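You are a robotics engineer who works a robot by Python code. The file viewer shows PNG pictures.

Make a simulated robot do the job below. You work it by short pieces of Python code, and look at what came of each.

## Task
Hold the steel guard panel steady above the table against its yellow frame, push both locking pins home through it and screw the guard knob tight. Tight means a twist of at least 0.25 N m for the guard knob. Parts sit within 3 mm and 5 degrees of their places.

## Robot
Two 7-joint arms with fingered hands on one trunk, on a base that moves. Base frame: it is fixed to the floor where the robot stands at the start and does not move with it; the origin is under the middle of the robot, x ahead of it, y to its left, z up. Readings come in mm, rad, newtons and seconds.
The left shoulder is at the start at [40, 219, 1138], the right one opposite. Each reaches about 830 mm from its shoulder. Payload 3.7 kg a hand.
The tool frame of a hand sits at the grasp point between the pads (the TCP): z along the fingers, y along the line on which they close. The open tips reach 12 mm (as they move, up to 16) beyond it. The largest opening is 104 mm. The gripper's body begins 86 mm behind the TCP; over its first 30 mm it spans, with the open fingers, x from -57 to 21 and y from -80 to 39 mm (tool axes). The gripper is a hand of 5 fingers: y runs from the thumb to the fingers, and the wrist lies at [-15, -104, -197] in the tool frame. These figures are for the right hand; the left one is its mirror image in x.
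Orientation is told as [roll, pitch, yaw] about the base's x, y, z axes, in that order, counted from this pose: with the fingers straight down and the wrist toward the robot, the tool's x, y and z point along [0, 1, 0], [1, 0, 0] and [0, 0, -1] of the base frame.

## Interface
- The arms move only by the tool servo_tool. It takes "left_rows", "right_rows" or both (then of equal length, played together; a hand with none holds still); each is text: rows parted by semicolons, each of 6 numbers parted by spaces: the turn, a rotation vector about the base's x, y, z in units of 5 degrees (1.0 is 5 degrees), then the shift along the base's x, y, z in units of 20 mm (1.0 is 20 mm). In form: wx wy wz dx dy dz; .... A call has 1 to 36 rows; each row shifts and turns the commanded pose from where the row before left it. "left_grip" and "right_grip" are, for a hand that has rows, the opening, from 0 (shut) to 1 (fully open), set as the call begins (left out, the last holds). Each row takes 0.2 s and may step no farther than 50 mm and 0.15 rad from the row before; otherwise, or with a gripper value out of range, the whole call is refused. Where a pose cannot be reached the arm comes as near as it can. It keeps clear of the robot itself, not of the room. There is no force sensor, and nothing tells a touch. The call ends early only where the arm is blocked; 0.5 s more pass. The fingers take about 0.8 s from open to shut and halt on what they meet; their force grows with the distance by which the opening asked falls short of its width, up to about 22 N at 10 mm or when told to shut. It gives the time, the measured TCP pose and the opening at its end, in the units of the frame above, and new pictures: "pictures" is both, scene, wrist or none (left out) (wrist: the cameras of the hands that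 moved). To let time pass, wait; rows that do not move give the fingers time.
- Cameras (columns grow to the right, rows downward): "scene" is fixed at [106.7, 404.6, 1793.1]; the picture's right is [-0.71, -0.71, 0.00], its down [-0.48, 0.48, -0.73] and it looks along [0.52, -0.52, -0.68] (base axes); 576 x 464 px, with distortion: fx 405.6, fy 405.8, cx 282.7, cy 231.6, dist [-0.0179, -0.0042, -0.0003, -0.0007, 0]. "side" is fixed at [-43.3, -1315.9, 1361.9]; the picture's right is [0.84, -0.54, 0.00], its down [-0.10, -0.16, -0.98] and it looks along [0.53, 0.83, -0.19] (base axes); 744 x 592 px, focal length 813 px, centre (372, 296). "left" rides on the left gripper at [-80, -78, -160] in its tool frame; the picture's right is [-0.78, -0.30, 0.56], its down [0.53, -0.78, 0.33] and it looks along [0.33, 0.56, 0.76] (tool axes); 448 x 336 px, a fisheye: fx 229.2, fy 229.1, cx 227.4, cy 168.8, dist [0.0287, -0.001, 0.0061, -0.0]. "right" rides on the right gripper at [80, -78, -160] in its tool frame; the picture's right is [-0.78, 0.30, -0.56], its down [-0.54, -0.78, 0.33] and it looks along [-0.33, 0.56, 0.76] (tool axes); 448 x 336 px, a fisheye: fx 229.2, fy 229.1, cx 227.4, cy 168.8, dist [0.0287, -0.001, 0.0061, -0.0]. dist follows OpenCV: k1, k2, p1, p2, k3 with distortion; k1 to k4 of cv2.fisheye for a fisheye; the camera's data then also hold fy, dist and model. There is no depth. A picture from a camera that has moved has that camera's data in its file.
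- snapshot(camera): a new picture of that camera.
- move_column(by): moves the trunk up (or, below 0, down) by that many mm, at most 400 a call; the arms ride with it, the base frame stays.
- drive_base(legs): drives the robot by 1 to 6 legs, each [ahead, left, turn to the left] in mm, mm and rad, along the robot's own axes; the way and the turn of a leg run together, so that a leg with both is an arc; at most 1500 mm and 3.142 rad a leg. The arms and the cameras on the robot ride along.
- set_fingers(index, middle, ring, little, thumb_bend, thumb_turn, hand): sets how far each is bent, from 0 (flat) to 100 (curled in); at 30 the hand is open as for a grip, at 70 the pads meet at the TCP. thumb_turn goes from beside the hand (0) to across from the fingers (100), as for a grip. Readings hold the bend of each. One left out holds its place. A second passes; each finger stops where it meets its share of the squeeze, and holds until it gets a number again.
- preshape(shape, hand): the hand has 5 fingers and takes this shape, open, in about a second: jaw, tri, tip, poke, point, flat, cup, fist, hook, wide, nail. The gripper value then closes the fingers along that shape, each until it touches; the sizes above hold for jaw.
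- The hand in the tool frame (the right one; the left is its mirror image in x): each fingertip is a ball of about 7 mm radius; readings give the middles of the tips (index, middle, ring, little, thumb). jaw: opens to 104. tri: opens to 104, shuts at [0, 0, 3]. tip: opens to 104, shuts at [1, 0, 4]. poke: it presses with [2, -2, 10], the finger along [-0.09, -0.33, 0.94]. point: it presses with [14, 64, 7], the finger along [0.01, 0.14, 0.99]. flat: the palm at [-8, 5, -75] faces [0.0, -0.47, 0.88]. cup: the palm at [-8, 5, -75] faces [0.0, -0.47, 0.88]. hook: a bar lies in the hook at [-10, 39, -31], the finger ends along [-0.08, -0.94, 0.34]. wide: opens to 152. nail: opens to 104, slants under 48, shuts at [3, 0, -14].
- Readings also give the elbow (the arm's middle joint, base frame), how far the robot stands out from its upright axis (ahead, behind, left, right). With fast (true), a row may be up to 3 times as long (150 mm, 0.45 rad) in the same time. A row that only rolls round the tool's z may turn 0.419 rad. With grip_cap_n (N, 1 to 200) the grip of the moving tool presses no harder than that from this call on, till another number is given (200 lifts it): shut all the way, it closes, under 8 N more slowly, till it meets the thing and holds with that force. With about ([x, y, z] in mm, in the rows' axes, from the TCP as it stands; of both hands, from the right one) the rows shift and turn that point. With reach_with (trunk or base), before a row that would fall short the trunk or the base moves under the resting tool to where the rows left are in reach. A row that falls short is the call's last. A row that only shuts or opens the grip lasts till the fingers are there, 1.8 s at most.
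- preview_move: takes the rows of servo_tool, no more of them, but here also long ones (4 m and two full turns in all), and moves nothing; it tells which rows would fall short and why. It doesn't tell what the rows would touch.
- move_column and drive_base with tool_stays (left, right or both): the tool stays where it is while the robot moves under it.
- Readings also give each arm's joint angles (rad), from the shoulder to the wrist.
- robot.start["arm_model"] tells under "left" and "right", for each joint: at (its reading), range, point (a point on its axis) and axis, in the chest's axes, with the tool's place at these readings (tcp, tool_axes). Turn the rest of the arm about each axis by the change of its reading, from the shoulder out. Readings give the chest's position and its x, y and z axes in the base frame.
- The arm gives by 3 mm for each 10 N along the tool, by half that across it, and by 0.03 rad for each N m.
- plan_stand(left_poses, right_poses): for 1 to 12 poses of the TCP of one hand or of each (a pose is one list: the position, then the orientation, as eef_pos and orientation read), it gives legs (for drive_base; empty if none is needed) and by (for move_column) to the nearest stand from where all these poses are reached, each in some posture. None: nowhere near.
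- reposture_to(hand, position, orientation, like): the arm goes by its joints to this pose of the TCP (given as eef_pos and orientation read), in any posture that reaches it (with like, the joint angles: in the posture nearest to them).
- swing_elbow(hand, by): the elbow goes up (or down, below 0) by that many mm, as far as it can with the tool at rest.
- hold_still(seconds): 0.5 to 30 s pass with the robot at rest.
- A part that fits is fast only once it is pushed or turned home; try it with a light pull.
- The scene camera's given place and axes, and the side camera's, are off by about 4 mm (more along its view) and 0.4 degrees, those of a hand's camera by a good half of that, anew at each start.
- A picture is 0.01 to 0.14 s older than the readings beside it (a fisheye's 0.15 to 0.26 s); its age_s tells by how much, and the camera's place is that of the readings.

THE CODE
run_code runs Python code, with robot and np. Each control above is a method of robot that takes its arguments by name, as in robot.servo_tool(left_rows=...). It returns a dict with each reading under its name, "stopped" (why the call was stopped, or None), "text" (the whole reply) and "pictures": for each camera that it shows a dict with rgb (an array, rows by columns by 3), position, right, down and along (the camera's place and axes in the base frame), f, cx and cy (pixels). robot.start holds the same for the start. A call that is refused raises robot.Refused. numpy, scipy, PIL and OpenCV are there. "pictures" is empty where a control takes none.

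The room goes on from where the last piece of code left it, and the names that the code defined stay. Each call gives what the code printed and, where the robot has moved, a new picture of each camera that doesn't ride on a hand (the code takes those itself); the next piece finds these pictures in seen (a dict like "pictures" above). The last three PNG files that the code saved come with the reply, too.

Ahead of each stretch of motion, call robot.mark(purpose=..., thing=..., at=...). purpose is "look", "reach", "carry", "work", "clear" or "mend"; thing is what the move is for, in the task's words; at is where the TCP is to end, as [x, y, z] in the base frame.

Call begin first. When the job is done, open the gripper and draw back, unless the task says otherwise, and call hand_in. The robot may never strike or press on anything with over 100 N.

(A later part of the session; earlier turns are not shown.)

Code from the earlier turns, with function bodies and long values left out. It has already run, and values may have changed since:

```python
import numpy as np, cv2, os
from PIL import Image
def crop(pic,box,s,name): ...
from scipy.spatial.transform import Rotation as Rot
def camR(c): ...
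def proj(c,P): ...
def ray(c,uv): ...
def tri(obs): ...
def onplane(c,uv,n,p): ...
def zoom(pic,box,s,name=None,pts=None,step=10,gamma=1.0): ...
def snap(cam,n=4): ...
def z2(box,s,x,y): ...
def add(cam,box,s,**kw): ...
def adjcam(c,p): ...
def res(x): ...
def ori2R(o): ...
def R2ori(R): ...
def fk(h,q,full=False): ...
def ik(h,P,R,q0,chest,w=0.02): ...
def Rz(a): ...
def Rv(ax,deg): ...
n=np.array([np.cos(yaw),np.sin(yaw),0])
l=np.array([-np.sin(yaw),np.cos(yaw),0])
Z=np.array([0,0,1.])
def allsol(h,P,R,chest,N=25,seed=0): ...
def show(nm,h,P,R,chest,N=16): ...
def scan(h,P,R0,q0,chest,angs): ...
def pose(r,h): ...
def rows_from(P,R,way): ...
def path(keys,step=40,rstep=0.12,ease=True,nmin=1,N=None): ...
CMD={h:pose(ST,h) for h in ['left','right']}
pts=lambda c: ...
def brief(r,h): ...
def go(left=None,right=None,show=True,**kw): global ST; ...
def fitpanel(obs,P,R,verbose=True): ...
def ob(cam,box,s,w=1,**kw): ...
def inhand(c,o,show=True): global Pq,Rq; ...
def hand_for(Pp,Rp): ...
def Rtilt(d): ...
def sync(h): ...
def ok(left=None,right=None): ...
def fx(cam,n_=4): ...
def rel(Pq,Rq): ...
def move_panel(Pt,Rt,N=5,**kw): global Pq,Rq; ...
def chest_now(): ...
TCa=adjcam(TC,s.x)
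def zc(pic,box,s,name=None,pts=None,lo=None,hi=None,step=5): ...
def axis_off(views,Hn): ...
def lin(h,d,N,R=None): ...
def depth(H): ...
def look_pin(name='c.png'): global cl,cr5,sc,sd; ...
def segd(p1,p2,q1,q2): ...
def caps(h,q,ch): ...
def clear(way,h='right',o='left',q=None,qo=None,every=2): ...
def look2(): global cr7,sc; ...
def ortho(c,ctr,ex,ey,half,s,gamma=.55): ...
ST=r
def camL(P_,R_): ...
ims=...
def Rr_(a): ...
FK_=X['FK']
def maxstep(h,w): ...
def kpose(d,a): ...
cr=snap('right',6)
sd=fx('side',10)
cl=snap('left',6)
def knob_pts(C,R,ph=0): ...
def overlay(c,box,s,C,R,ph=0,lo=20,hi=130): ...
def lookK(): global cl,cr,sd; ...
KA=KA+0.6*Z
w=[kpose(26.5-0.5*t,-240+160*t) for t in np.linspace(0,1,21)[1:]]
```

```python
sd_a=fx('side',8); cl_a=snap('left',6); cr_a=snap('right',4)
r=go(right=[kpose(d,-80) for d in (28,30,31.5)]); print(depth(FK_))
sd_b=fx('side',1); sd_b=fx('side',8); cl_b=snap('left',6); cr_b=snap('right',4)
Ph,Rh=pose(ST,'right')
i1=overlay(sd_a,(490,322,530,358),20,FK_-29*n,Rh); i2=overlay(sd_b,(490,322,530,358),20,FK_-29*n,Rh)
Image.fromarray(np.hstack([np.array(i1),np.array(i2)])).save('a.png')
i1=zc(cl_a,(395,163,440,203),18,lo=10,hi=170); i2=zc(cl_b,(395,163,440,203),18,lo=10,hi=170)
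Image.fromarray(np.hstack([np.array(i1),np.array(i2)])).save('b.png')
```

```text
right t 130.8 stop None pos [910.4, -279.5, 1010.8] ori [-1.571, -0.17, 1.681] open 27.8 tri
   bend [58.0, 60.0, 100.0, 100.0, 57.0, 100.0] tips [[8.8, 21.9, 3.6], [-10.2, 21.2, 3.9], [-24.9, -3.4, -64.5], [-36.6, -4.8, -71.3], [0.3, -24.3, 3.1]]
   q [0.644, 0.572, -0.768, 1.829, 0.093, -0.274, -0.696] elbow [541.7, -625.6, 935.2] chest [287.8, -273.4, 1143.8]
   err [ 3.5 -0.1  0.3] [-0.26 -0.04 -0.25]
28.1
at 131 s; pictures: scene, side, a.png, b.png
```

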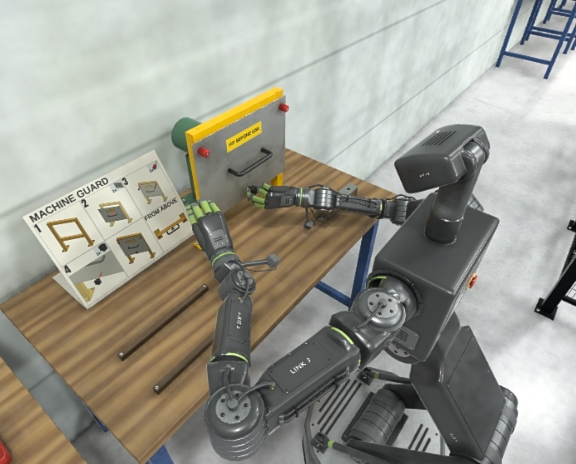

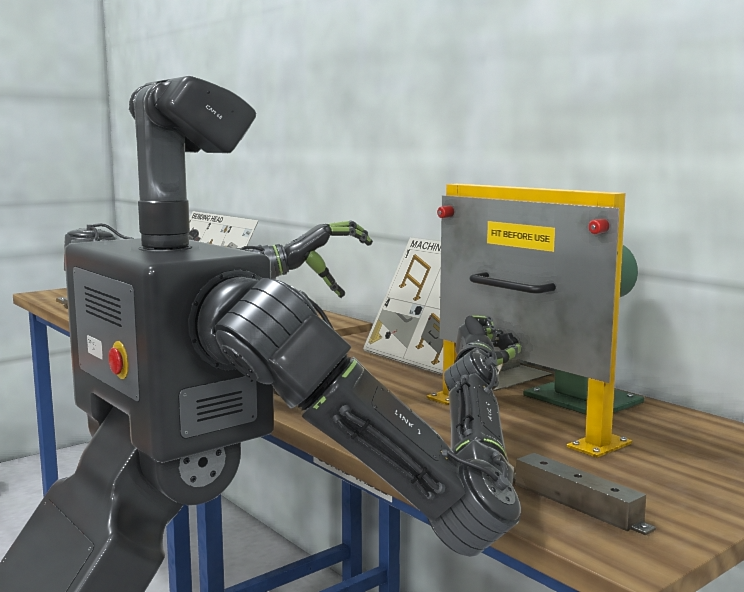

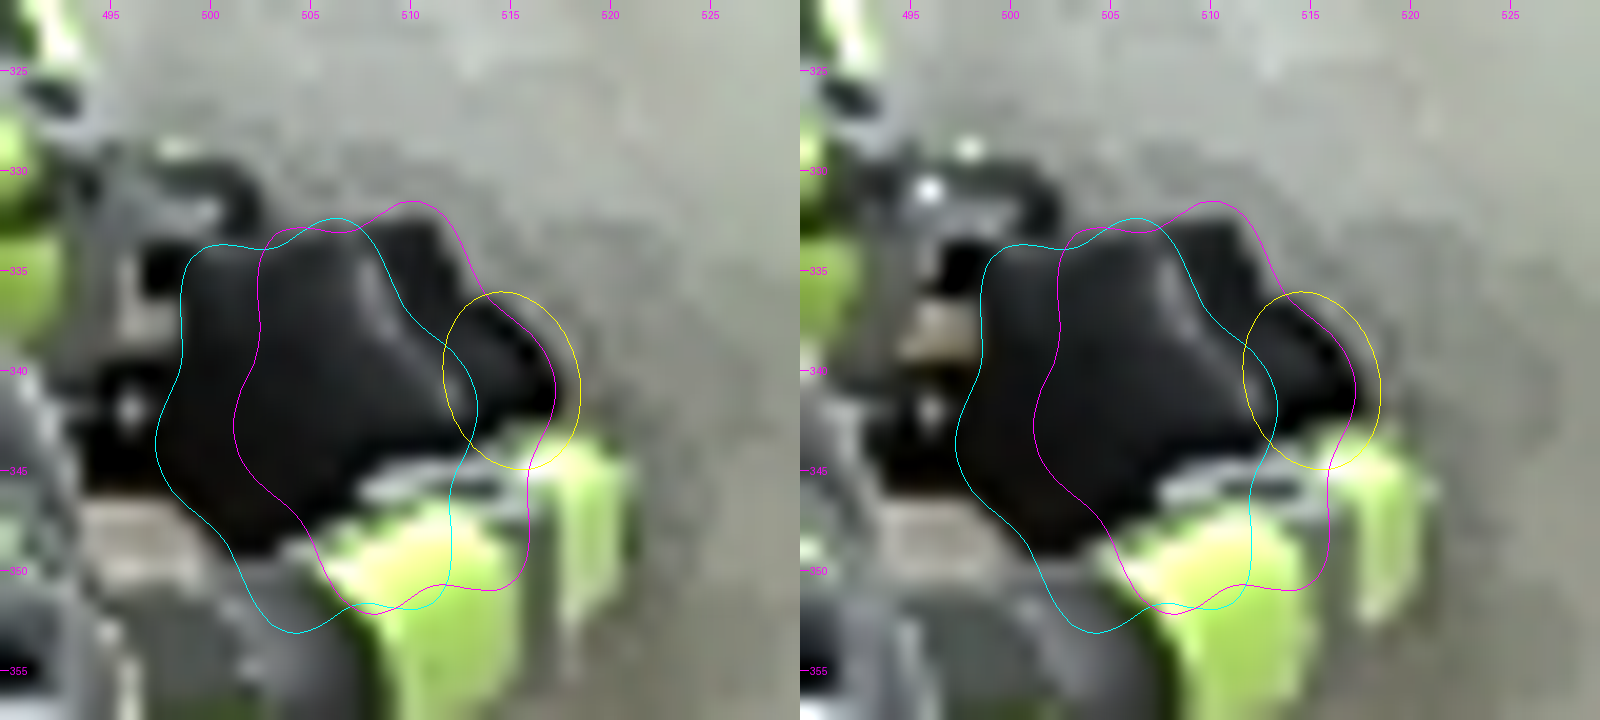

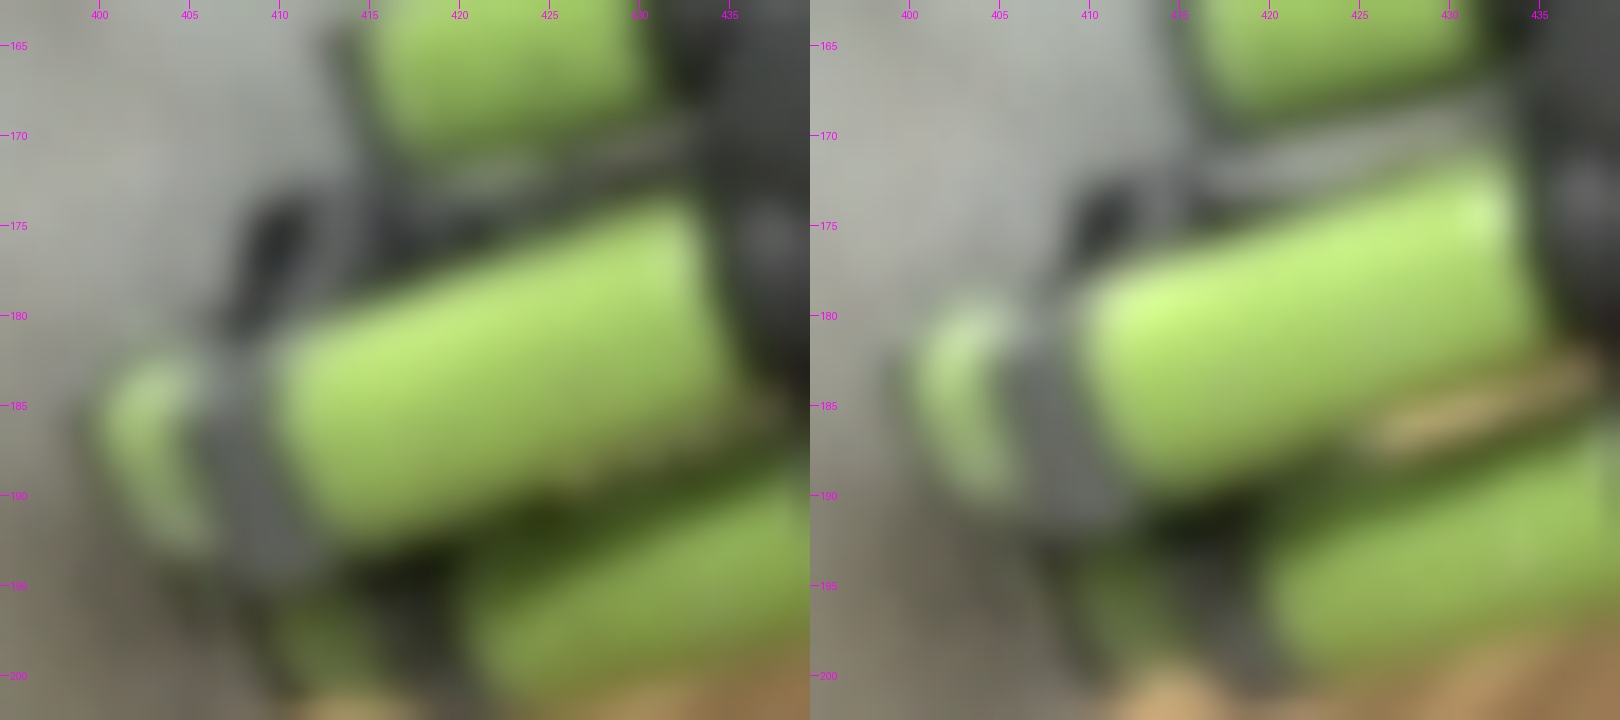

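```python
ka=np.zeros(3); KD=28.3
def phase(c=None):
    c=snap('right',2) if c is None else c
    c_=dict(TCa); c_['rgb']=c['rgb']; return c_
def back(a1,a0):
    go(right=[CMD['right']],right_grip=0.56,show=False)
    N=int(np.ceil(abs(a1-a0)/22.6))
    return go(right=[(CMD['right'][0],Rr_(a)) for a in np.linspace(a1,a0,N+1)[1:]],show=False)
def turn(a0,a1,step=20.1,show=True):
    N=int(np.ceil(abs(a1-a0)/step))
    return go(right=[(CMD['right'][0],Rr_(a)) for a in np.linspace(a0,a1,N+1)[1:]],show=show)
def knobim(lo=0,hi=120):
    snap('right',1); c_=phase(); return np.array(overlay(c_,(185,172,255,247),9,np.array([.9,-.4,-2.3]),np.eye(3),lo=lo,hi=hi))
go(right=[kpose(KD,-80)],show=False)
r=back(-80,-260); brief(r,'right'); i1=knobim()
Image.fromarray(i1).save('a.png')
```

```text
right t 134.9 stop None pos [909.5, -279.5, 1012.2] ori [1.573, 0.164, -1.454] open 58.0 tri
   bend [47.0, 48.0, 95.0, 96.0, 48.0, 100.0] tips [[8.9, 36.4, 4.1], [-8.8, 35.7, 3.6], [-24.8, -7.4, -54.8], [-36.9, -8.1, -62.0], [-0.3, -37.5, 3.0]]
   q [1.737, 0.0, -2.227, 1.518, 0.599, -1.861, -2.299] elbow [662.3, -436.2, 1186.7] chest [287.6, -272.0, 1145.0]
   err [-0.7 -0.1  2.5] [-0.59 -0.19  0.11]
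at 135 s; pictures: scene, side, a.png
```

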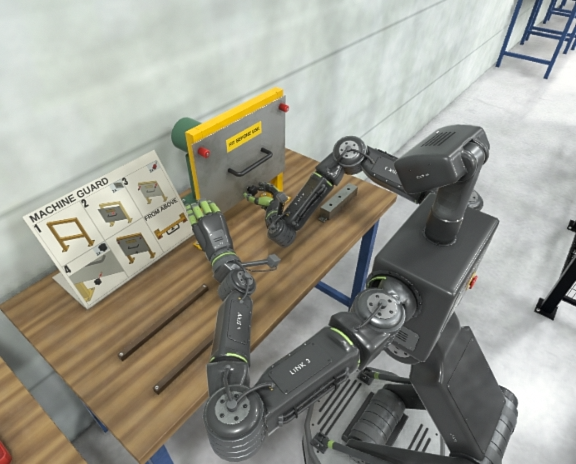

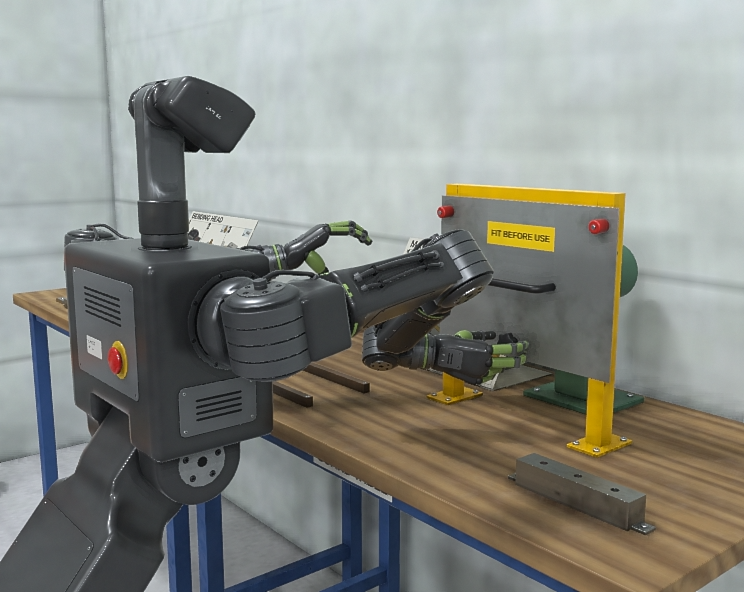

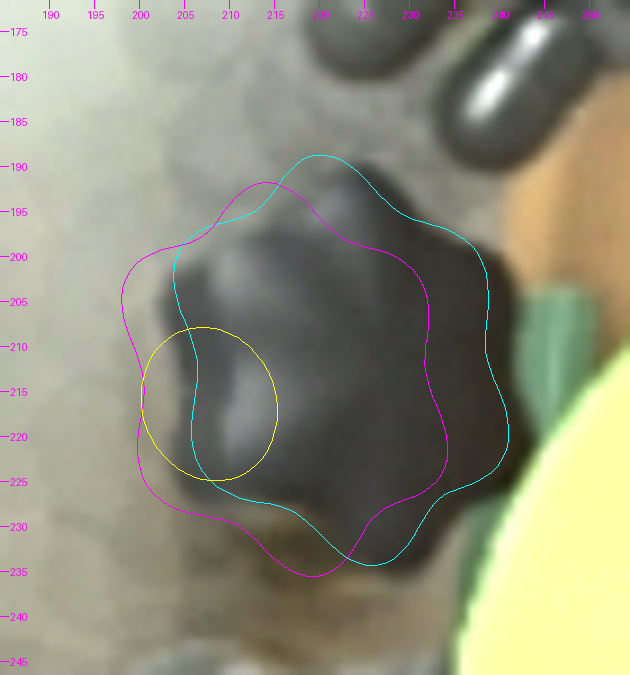

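```python
KA=KA-1.4*Z; KD=27.6
r=go(right=[kpose(KD,-260)],show=False)
r=go(right=[CMD['right']],right_grip=0); i1=knobim()
r=turn(-260,-80); print(depth(FK_)); i2=knobim()
Image.fromarray(np.hstack([i1,i2])).save('a.png')
```

```text
right t 137.1 stop None pos [911.4, -279.4, 1009.2] ori [1.57, 0.173, -1.455] open 31.1 tri
   bend [59.0, 60.0, 97.0, 98.0, 56.0, 100.0] tips [[8.2, 22.2, 3.7], [-9.3, 21.0, 4.4], [-25.0, -6.5, -58.2], [-35.9, -8.0, -65.3], [-0.9, -24.7, 3.7]]
   q [1.728, -0.002, -2.224, 1.504, 0.599, -1.855, -2.295] elbow [662.5, -436.4, 1184.0] chest [287.9, -272.5, 1145.0]
   err [ 0.5 -0.1  0.9] [-0.09  0.03  0.08]
right t 139.4 stop None pos [911.4, -278.4, 1011.1] ori [-1.563, -0.179, 1.682] open 27.5 tri
   bend [59.0, 60.0, 100.0, 100.0, 57.0, 100.0] tips [[9.6, 21.5, 3.8], [-9.4, 19.8, 3.9], [-24.9, -4.6, -65.5], [-37.6, -4.9, -69.7], [0.0, -23.5, 3.5]]
   q [0.668, 0.588, -0.796, 1.824, 0.038, -0.271, -0.606] elbow [545.8, -630.0, 937.7] chest [288.5, -272.5, 1141.9]
   err [0.5 0.9 2.8] [ 0.2   0.47 -0.11]
27.0
at 139 s; pictures: scene, side, a.png
```

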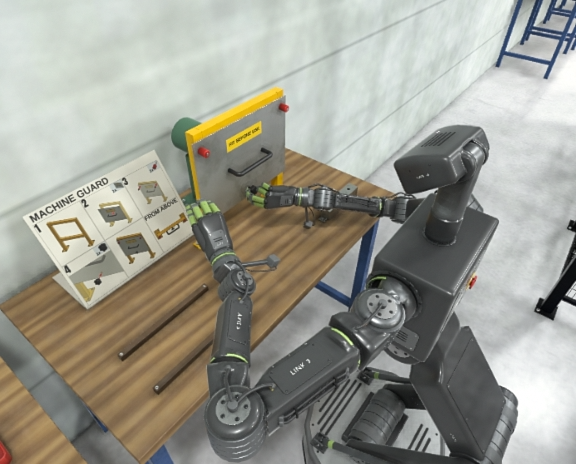

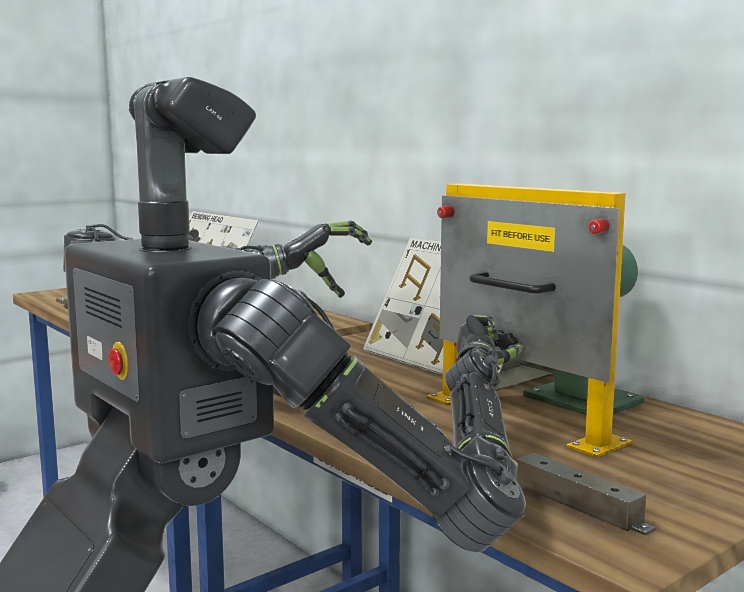

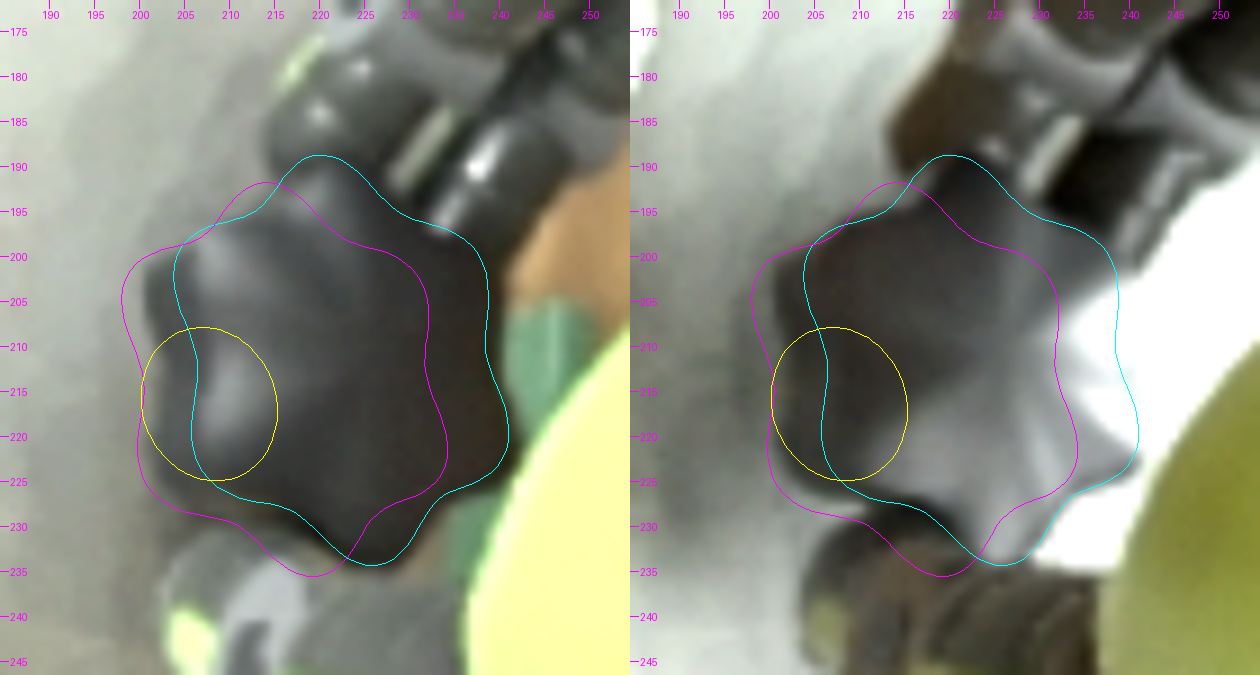

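```python
def twist(r):
    t=np.array(r['right_fingertips']); P_,R_=pose(r,'right')
    f=(t[0,0]+t[1,0])/2; return round(float(f-t[4,0]),1), round(float(np.degrees(Rot.from_matrix(R_@CMD['right'][1].T).as_rotvec()@n)),2)
def stroke(adv=0.5):
    global KD,ims
    KD-=adv; ims=[]
    go(right=[CMD['right']],right_grip=0.56,show=False)
    go(right=[kpose(KD,-80)]+[kpose(KD,a) for a in np.linspace(-80,-260,9)[1:]],show=False)
    ims.append(knobim())
    r=go(right=[CMD['right']],right_grip=0,show=False); print('gripped',r['right_opening'],twist(r),depth(FK_))
    for a0,a1 in ((-260,-170),(-170,-80)):
        r=turn(a0,a1,step=22.6,show=False); ims.append(knobim()); tw=twist(r)
        print(a1,r['right_opening'],r['right_fingertips'][0],r['right_fingertips'][1],r['right_fingertips'][4],tw,depth(FK_),(pose(r,'right')[0]-CMD['right'][0]).round(1),r['right_elbow'],r['stopped'])
        if abs(tw[0])>3 or abs(r['right_opening']-28.5)>4: print('wind-up'); break
    Image.fromarray(np.hstack(ims)).save('a.png'); return a1
KA=KA+0.7*Z
AE=stroke()
```

```text
gripped 34.0 (0.3, 0.08) 25.5
-170 29.8 [7.3, 22.4, 4.4] [-10.7, 21.8, 4.0] [-0.6, -23.5, 3.0] (-1.1, 0.07) 26.5 [ 0.7 -0.8  1.2] [652.0, -597.1, 1130.7] None
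-80 29.1 [7.3, 22.4, 4.4] [-9.2, 21.3, 4.6] [1.7, -24.5, 2.7] (-2.6, 0.2) 26.3 [ 0.8 -0.3  1. ] [545.7, -630.6, 939.8] None
at 147 s; pictures: scene, side, a.png
```

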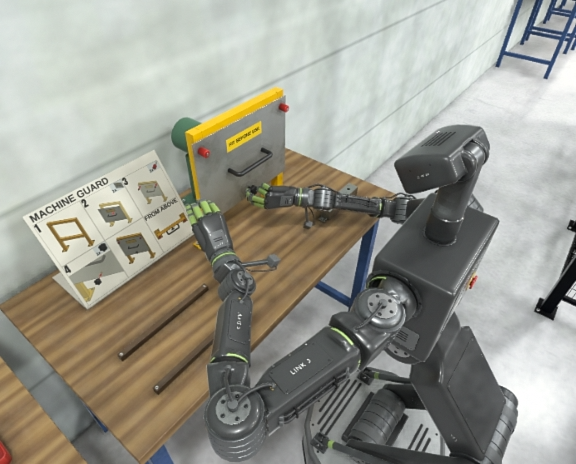

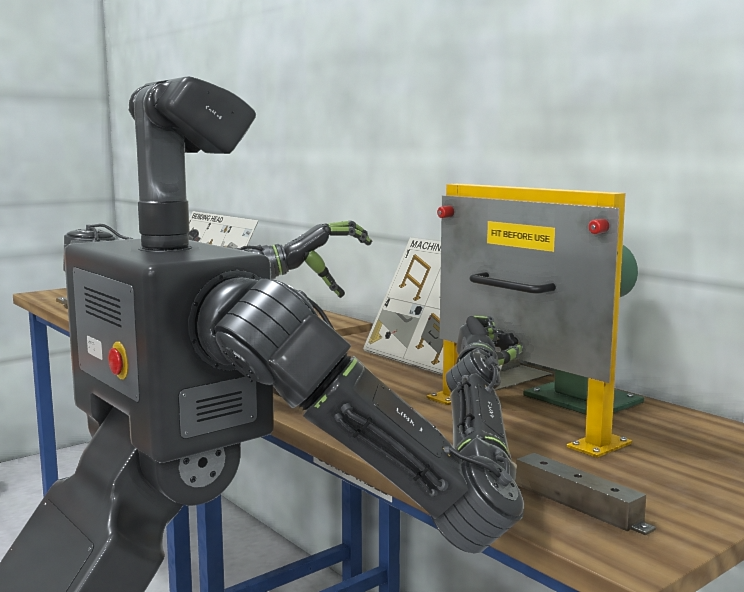

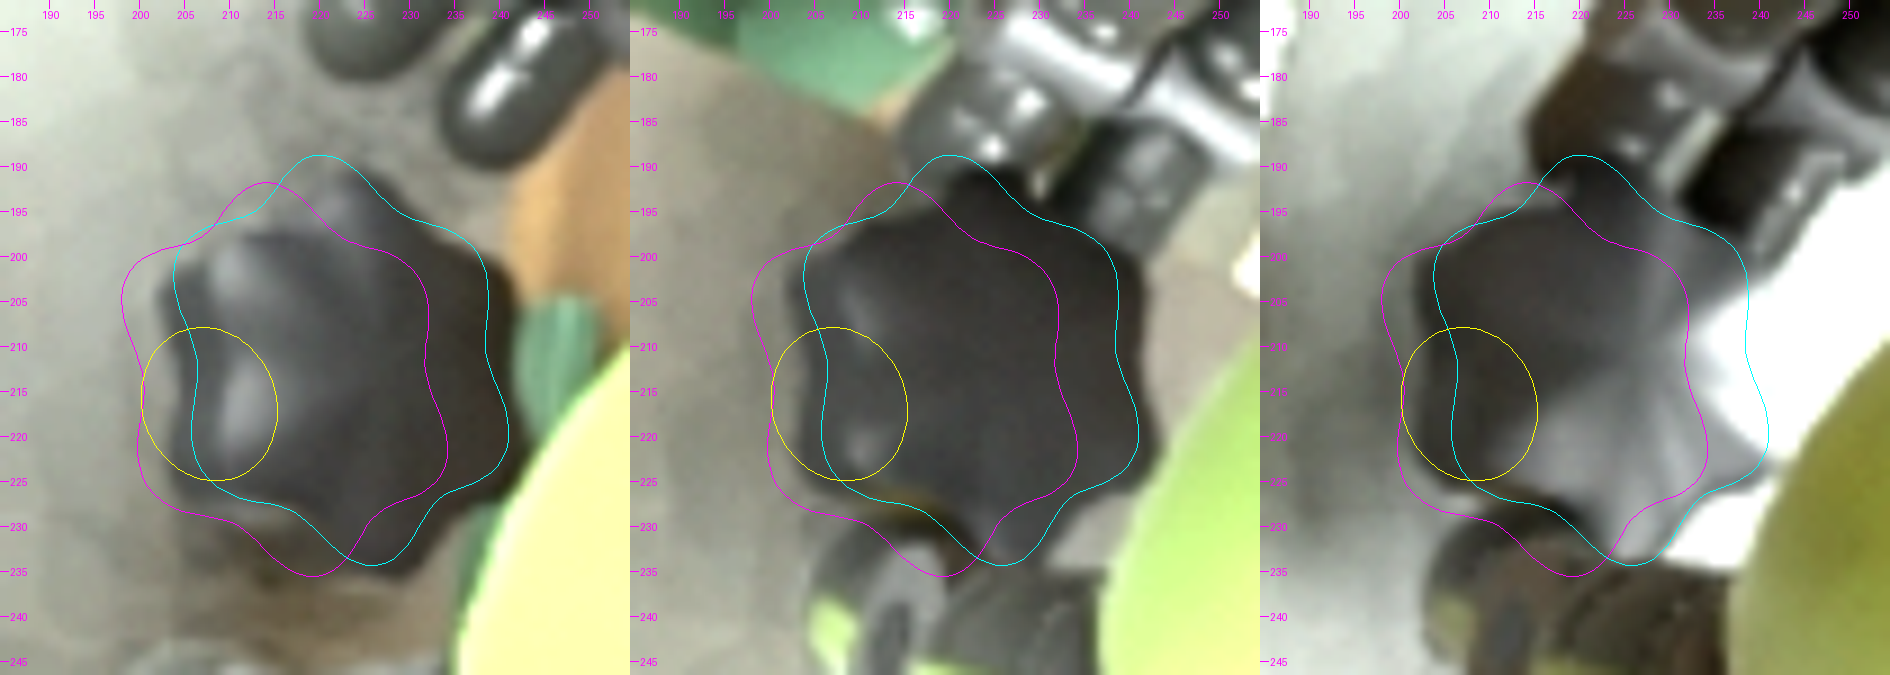

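```python
AE=stroke(adv=-0.4)
```

```text
gripped 31.6 (0.2, 0.03) 27.8
-170 28.5 [8.9, 22.4, 4.4] [-8.6, 21.9, 4.6] [-0.6, -25.2, 3.1] (0.8, 0.19) 27.6 [-0.2  0.5  1.6] [651.0, -590.4, 1125.8] None
-80 27.9 [8.9, 22.4, 4.4] [-9.2, 21.2, 3.5] [1.9, -23.9, 3.5] (-2.0, 0.03) 27.4 [0.  0.7 1.9] [545.6, -626.0, 938.0] None
at 155 s; pictures: scene, side, a.png
```

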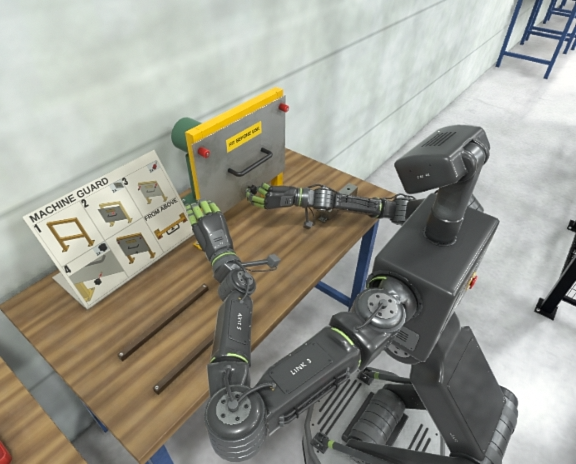

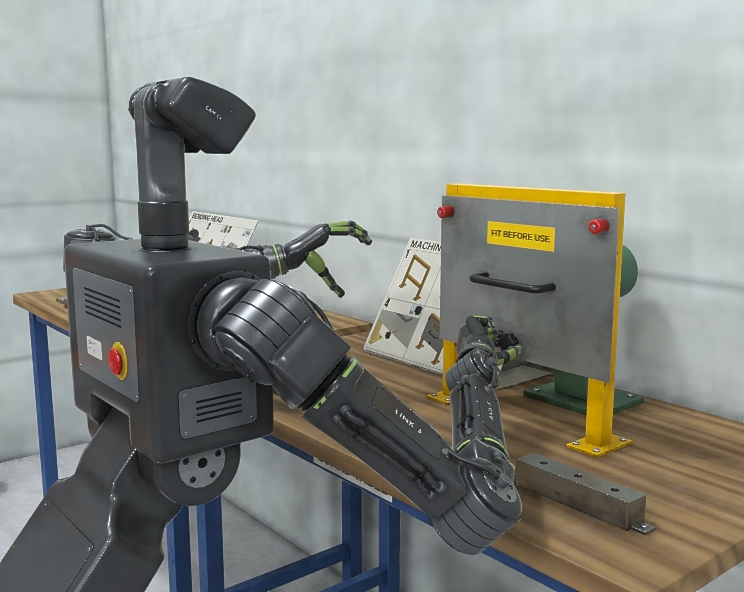

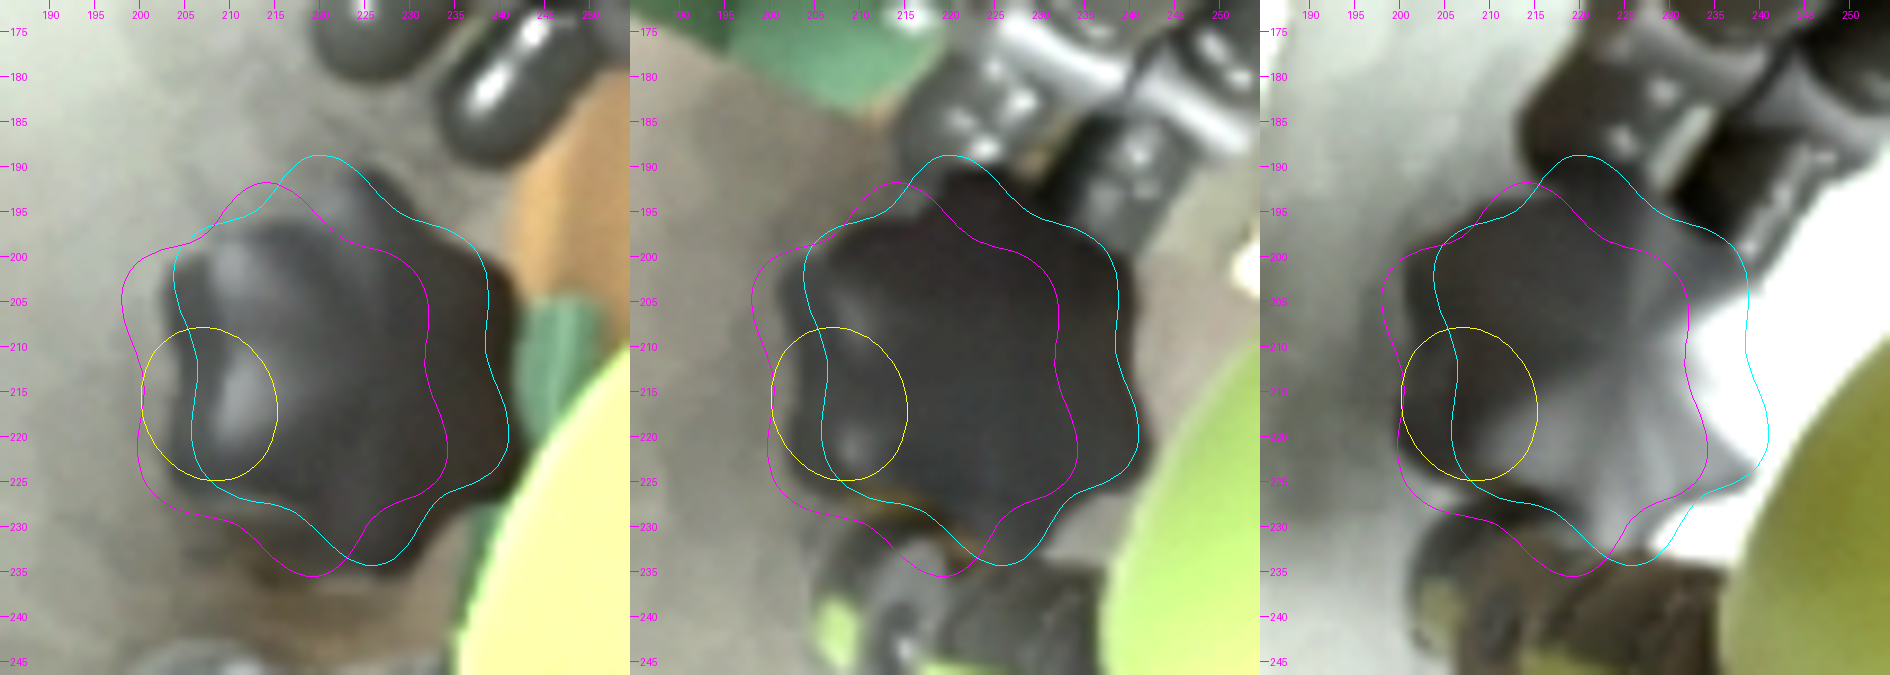

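```python
sd_c=fx('side',10); Ph,Rh=pose(ST,'right')
i1=overlay(sd_a,(495,325,525,352),28,FK_-29*n,Rh); i2=overlay(sd_c,(495,325,525,352),28,FK_-29*n,Rh)
Image.fromarray(np.hstack([np.array(i1),np.array(i2)])).save('a.png')
for s_ in (sd_a,sd_b,sd_c):
    g=s_['rgb'].astype(float).mean(2); print(g[333:342,509:521].round(0).astype(int)[[0,1,2,6,7,8]].tolist())
```

```text
[[43, 38, 40, 79, 84, 81, 82, 90, 83, 84, 81, 81], [35, 34, 33, 62, 85, 77, 77, 83, 83, 84, 86, 82], [37, 32, 31, 35, 79, 83, 76, 73, 78, 85, 84, 83], [50, 58, 46, 40, 41, 42, 34, 21, 59, 81, 66, 78], [41, 50, 56, 47, 38, 39, 38, 28, 37, 67, 68, 74], [39, 42, 51, 67, 37, 33, 31, 26, 18, 56, 71, 66]]
[[44, 39, 41, 81, 85, 82, 83, 92, 84, 84, 81, 81], [35, 34, 33, 62, 87, 79, 78, 84, 84, 85, 85, 82], [37, 32, 30, 35, 80, 83, 77, 73, 79, 84, 85, 82], [50, 60, 47, 40, 40, 41, 34, 22, 60, 81, 66, 77], [41, 51, 56, 47, 38, 39, 38, 28, 38, 66, 69, 78], [39, 42, 51, 67, 36, 31, 29, 25, 19, 56, 74, 67]]
[[68, 54, 44, 42, 68, 82, 80, 80, 81, 83, 81, 84], [49, 35, 33, 30, 38, 87, 79, 79, 83, 83, 81, 79], [67, 47, 33, 32, 31, 63, 79, 79, 78, 82, 84, 81], [40, 63, 63, 36, 35, 37, 39, 20, 25, 78, 72, 72], [37, 47, 60, 52, 39, 38, 41, 40, 18, 50, 71, 70], [37, 39, 49, 59, 52, 35, 36, 36, 24, 38, 71, 67]]
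at 155 s; pictures: a.png
```

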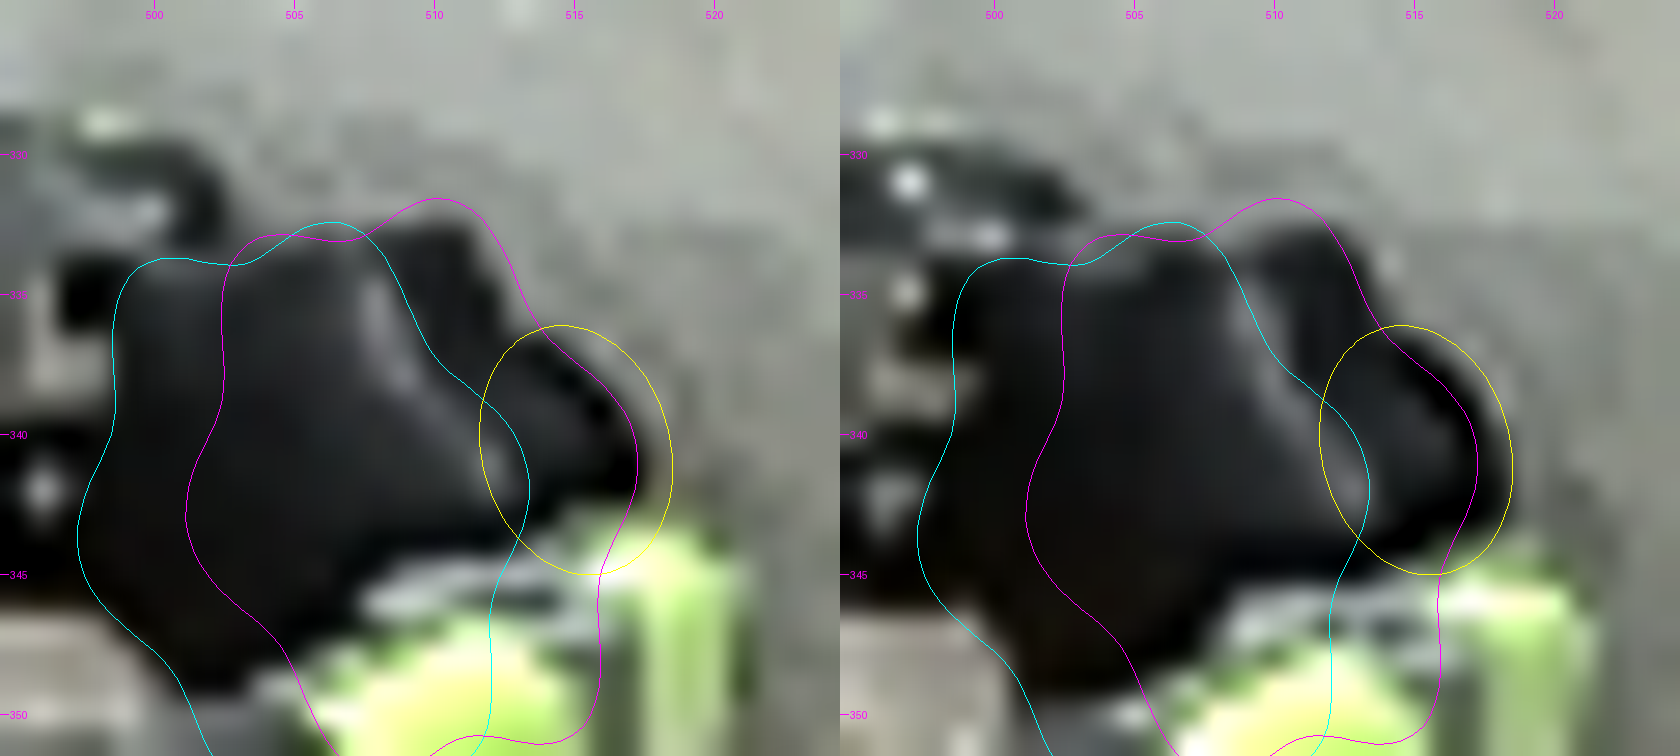

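```python
AE=stroke(adv=0.4)
```

```text
gripped 28.5 (0.5, 0.26) 27.5
-170 27.3 [9.2, 21.4, 3.6] [-10.2, 21.5, 4.2] [-0.4, -24.5, 2.9] (-0.1, 0.07) 25.9 [ 0.9  2.2 -0.1] [649.1, -593.0, 1131.8] None
-80 26.8 [8.8, 21.6, 4.7] [-8.8, 20.1, 4.7] [2.3, -24.8, 3.1] (-2.3, -0.15) 25.7 [1.3 0.7 1.9] [545.8, -629.8, 938.6] None
at 164 s; pictures: scene, side, a.png
```

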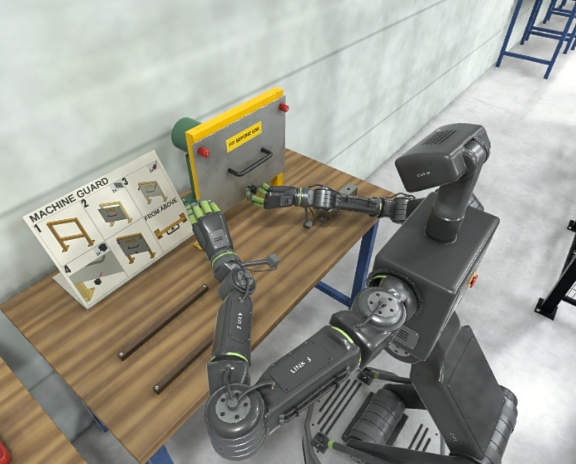

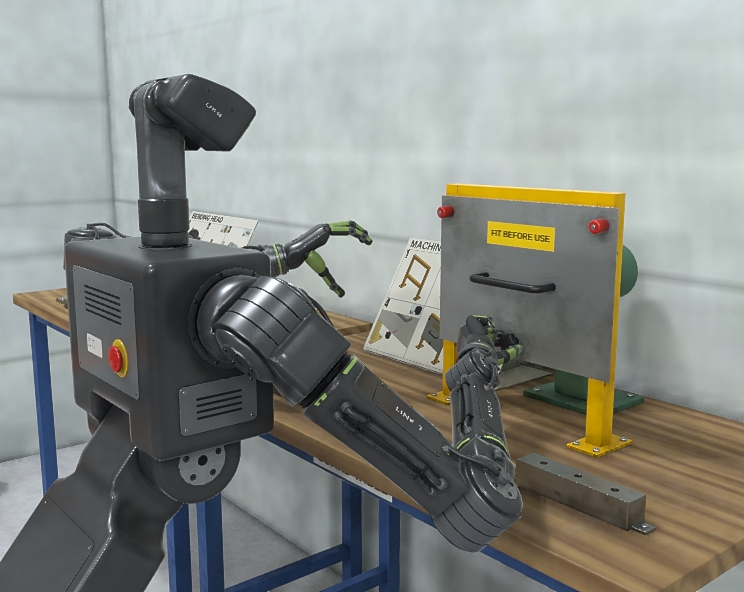

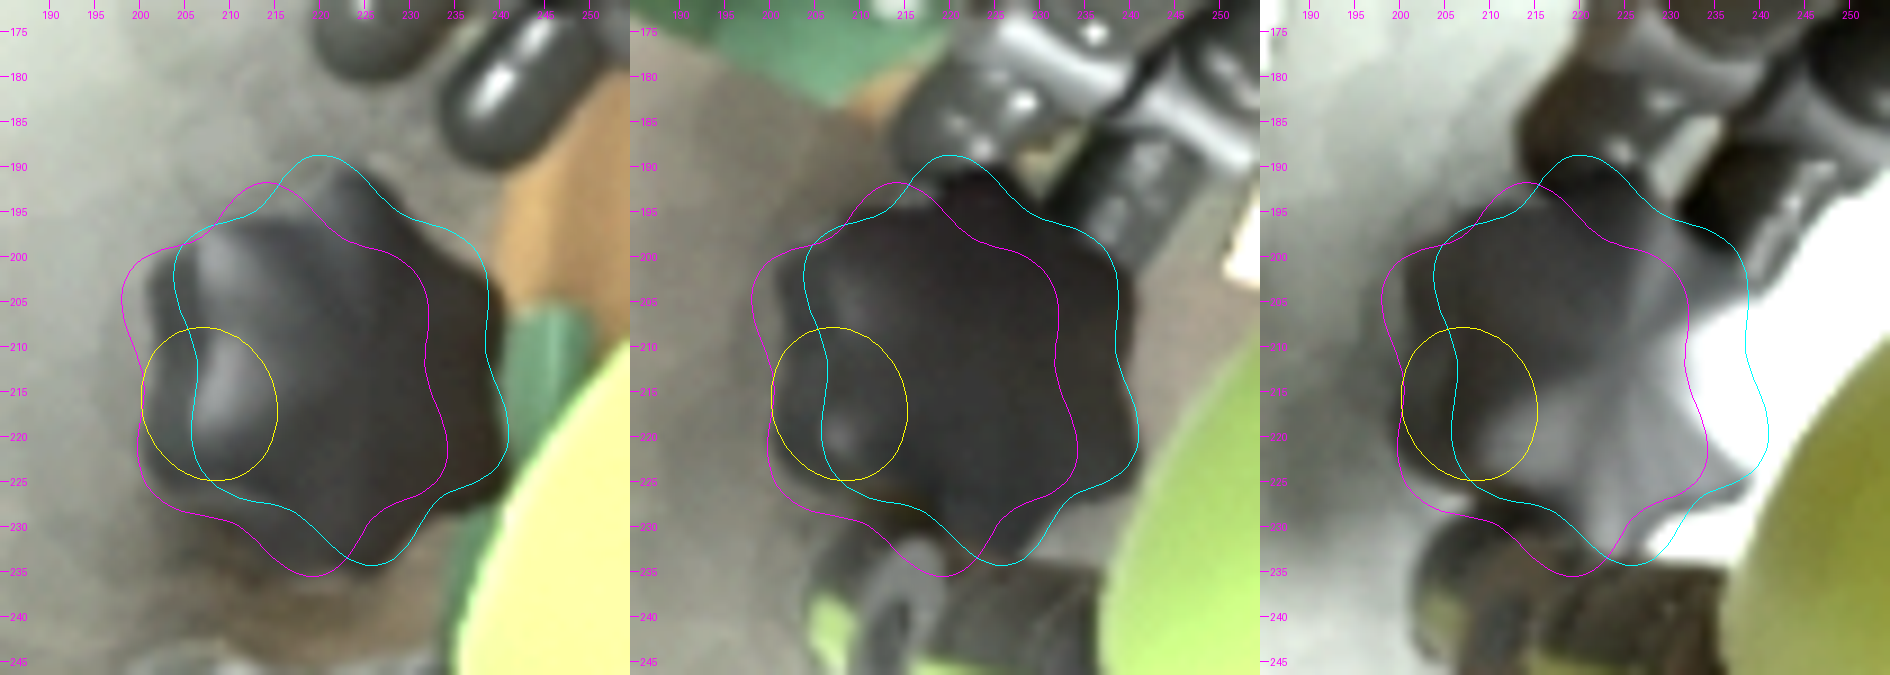

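```python
AE=stroke(adv=0.6)
```

```text
gripped 30.1 (0.2, 0.14) 25.8
-170 27.5 [9.7, 22.3, 3.9] [-9.0, 22.2, 4.3] [-0.3, -22.8, 3.2] (0.6, 0.42) 25.1 [1.3 0.7 2.4] [650.5, -589.1, 1127.6] None
-80 27.5 [9.7, 22.3, 3.9] [-9.0, 21.2, 3.2] [2.9, -23.8, 2.2] (-2.6, -0.2) 24.9 [1.5 0.4 2.8] [549.3, -631.2, 937.1] None
at 175 s; pictures: scene, side, a.png
```

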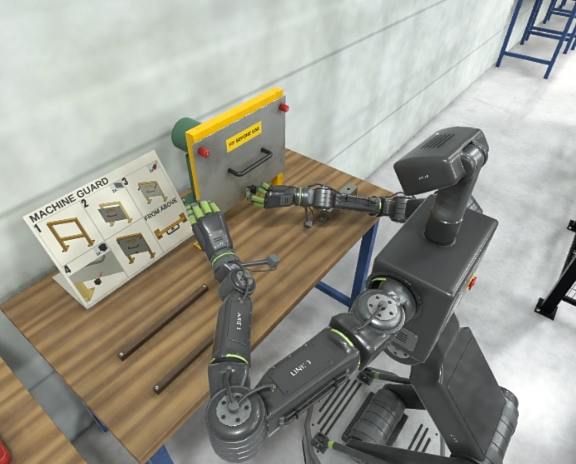

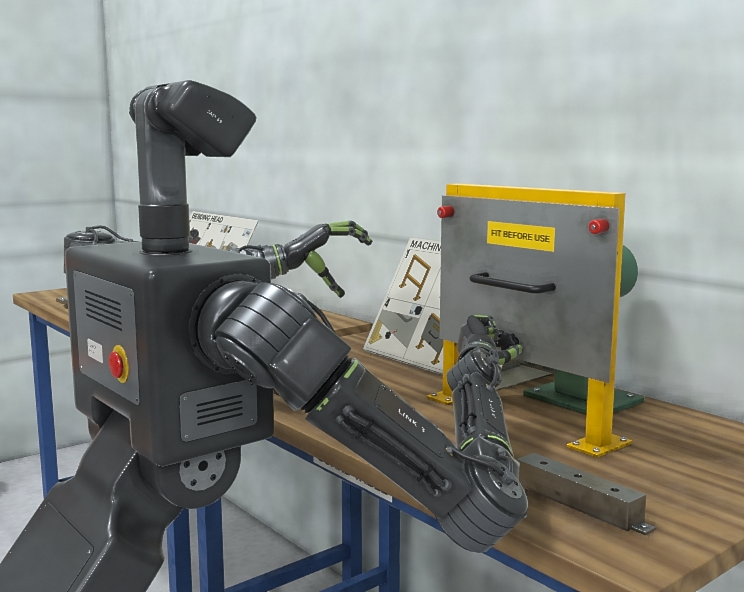

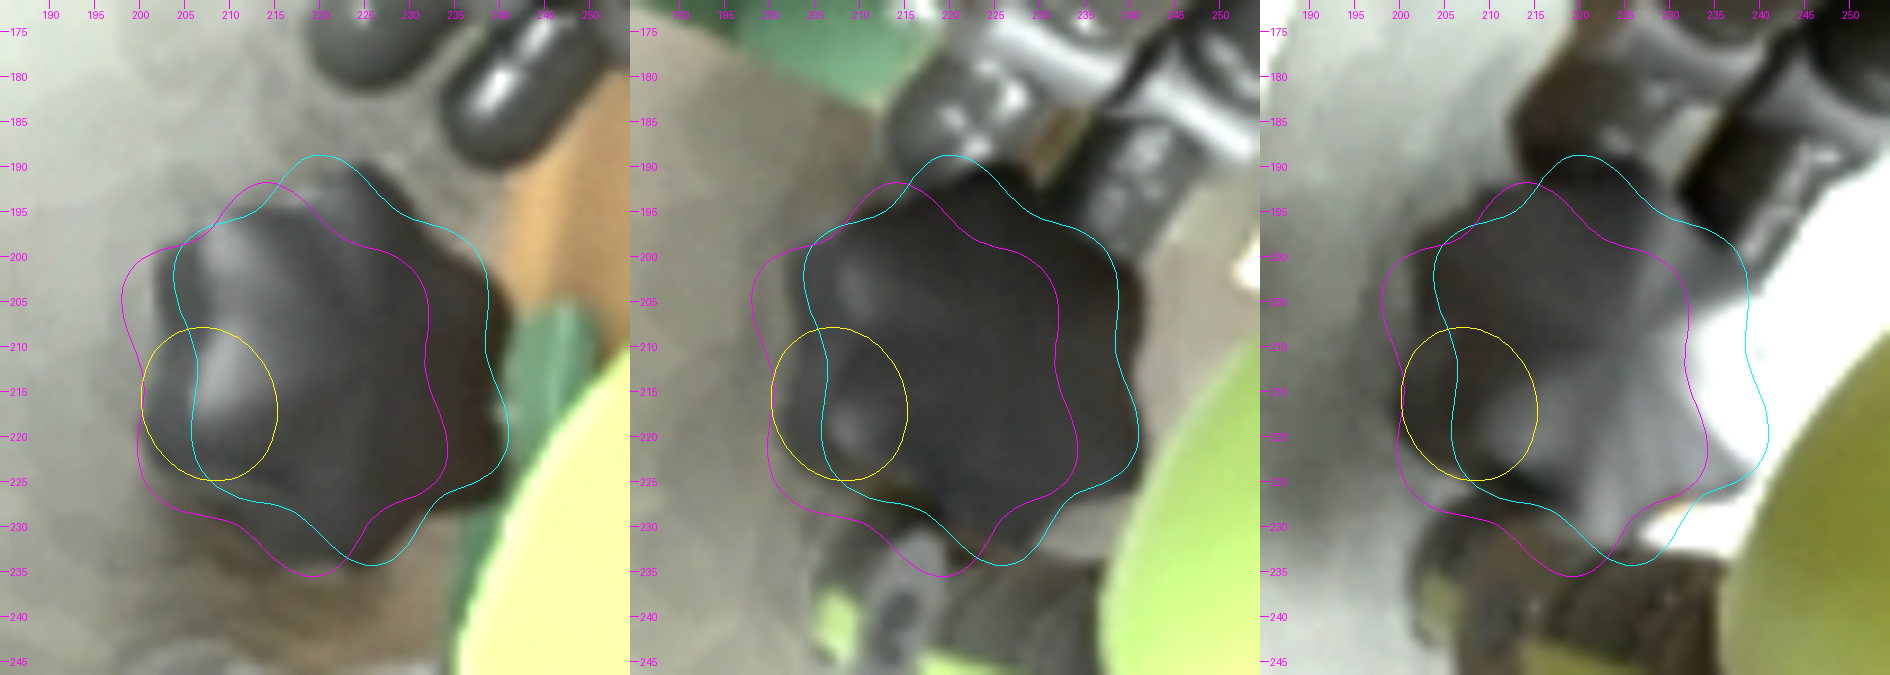

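```python
def stroke(adv=0.5,a0=-260,aS=-80,aE=-80):
    global KD,ims
    KD-=adv; ims=[]
    go(right=[CMD['right']],right_grip=0.56,show=False)
    N=int(np.ceil(abs(aS-a0)/22.6))
    go(right=[kpose(KD,aS)]+[kpose(KD,a) for a in np.linspace(aS,a0,N+1)[1:]],show=False)
    ims.append(knobim())
    r=go(right=[CMD['right']],right_grip=0,show=False); print('gripped',r['right_opening'],twist(r),depth(FK_))
    am=(a0+aE)/2
    for b0,b1 in ((a0,am),(am,aE)):
        r=turn(b0,b1,step=22.6,show=False); ims.append(knobim()); tw=twist(r)
        print(b1,r['right_opening'],r['right_fingertips'][0],r['right_fingertips'][1],r['right_fingertips'][4],tw,depth(FK_),(pose(r,'right')[0]-CMD['right'][0]).round(1),r['right_elbow'],r['stopped'])
        if abs(tw[0])>3.5 or abs(r['right_opening']-28.5)>4: print('wind-up'); break
    Image.fromarray(np.hstack(ims)).save('a.png'); return b1
KA=KA+0.5*Z
AE=stroke(adv=0.6,a0=-251)
```

```text
gripped 29.6 (-0.6, -0.04) 26.4
-165.5 29.1 [9.0, 22.8, 4.4] [-10.4, 22.0, 4.5] [-0.1, -22.9, 2.6] (-0.6, 0.44) 24.4 [ 1.6 -0.8 -0. ] [650.3, -602.8, 1135.7] None
-80 28.9 [9.8, 21.9, 3.1] [-9.8, 21.6, 3.0] [2.5, -23.5, 3.0] (-2.5, 0.03) 26.0 [-0.2  0.2  0.1] [548.6, -632.7, 942.2] None
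at 183 s; pictures: scene, side, a.png
```

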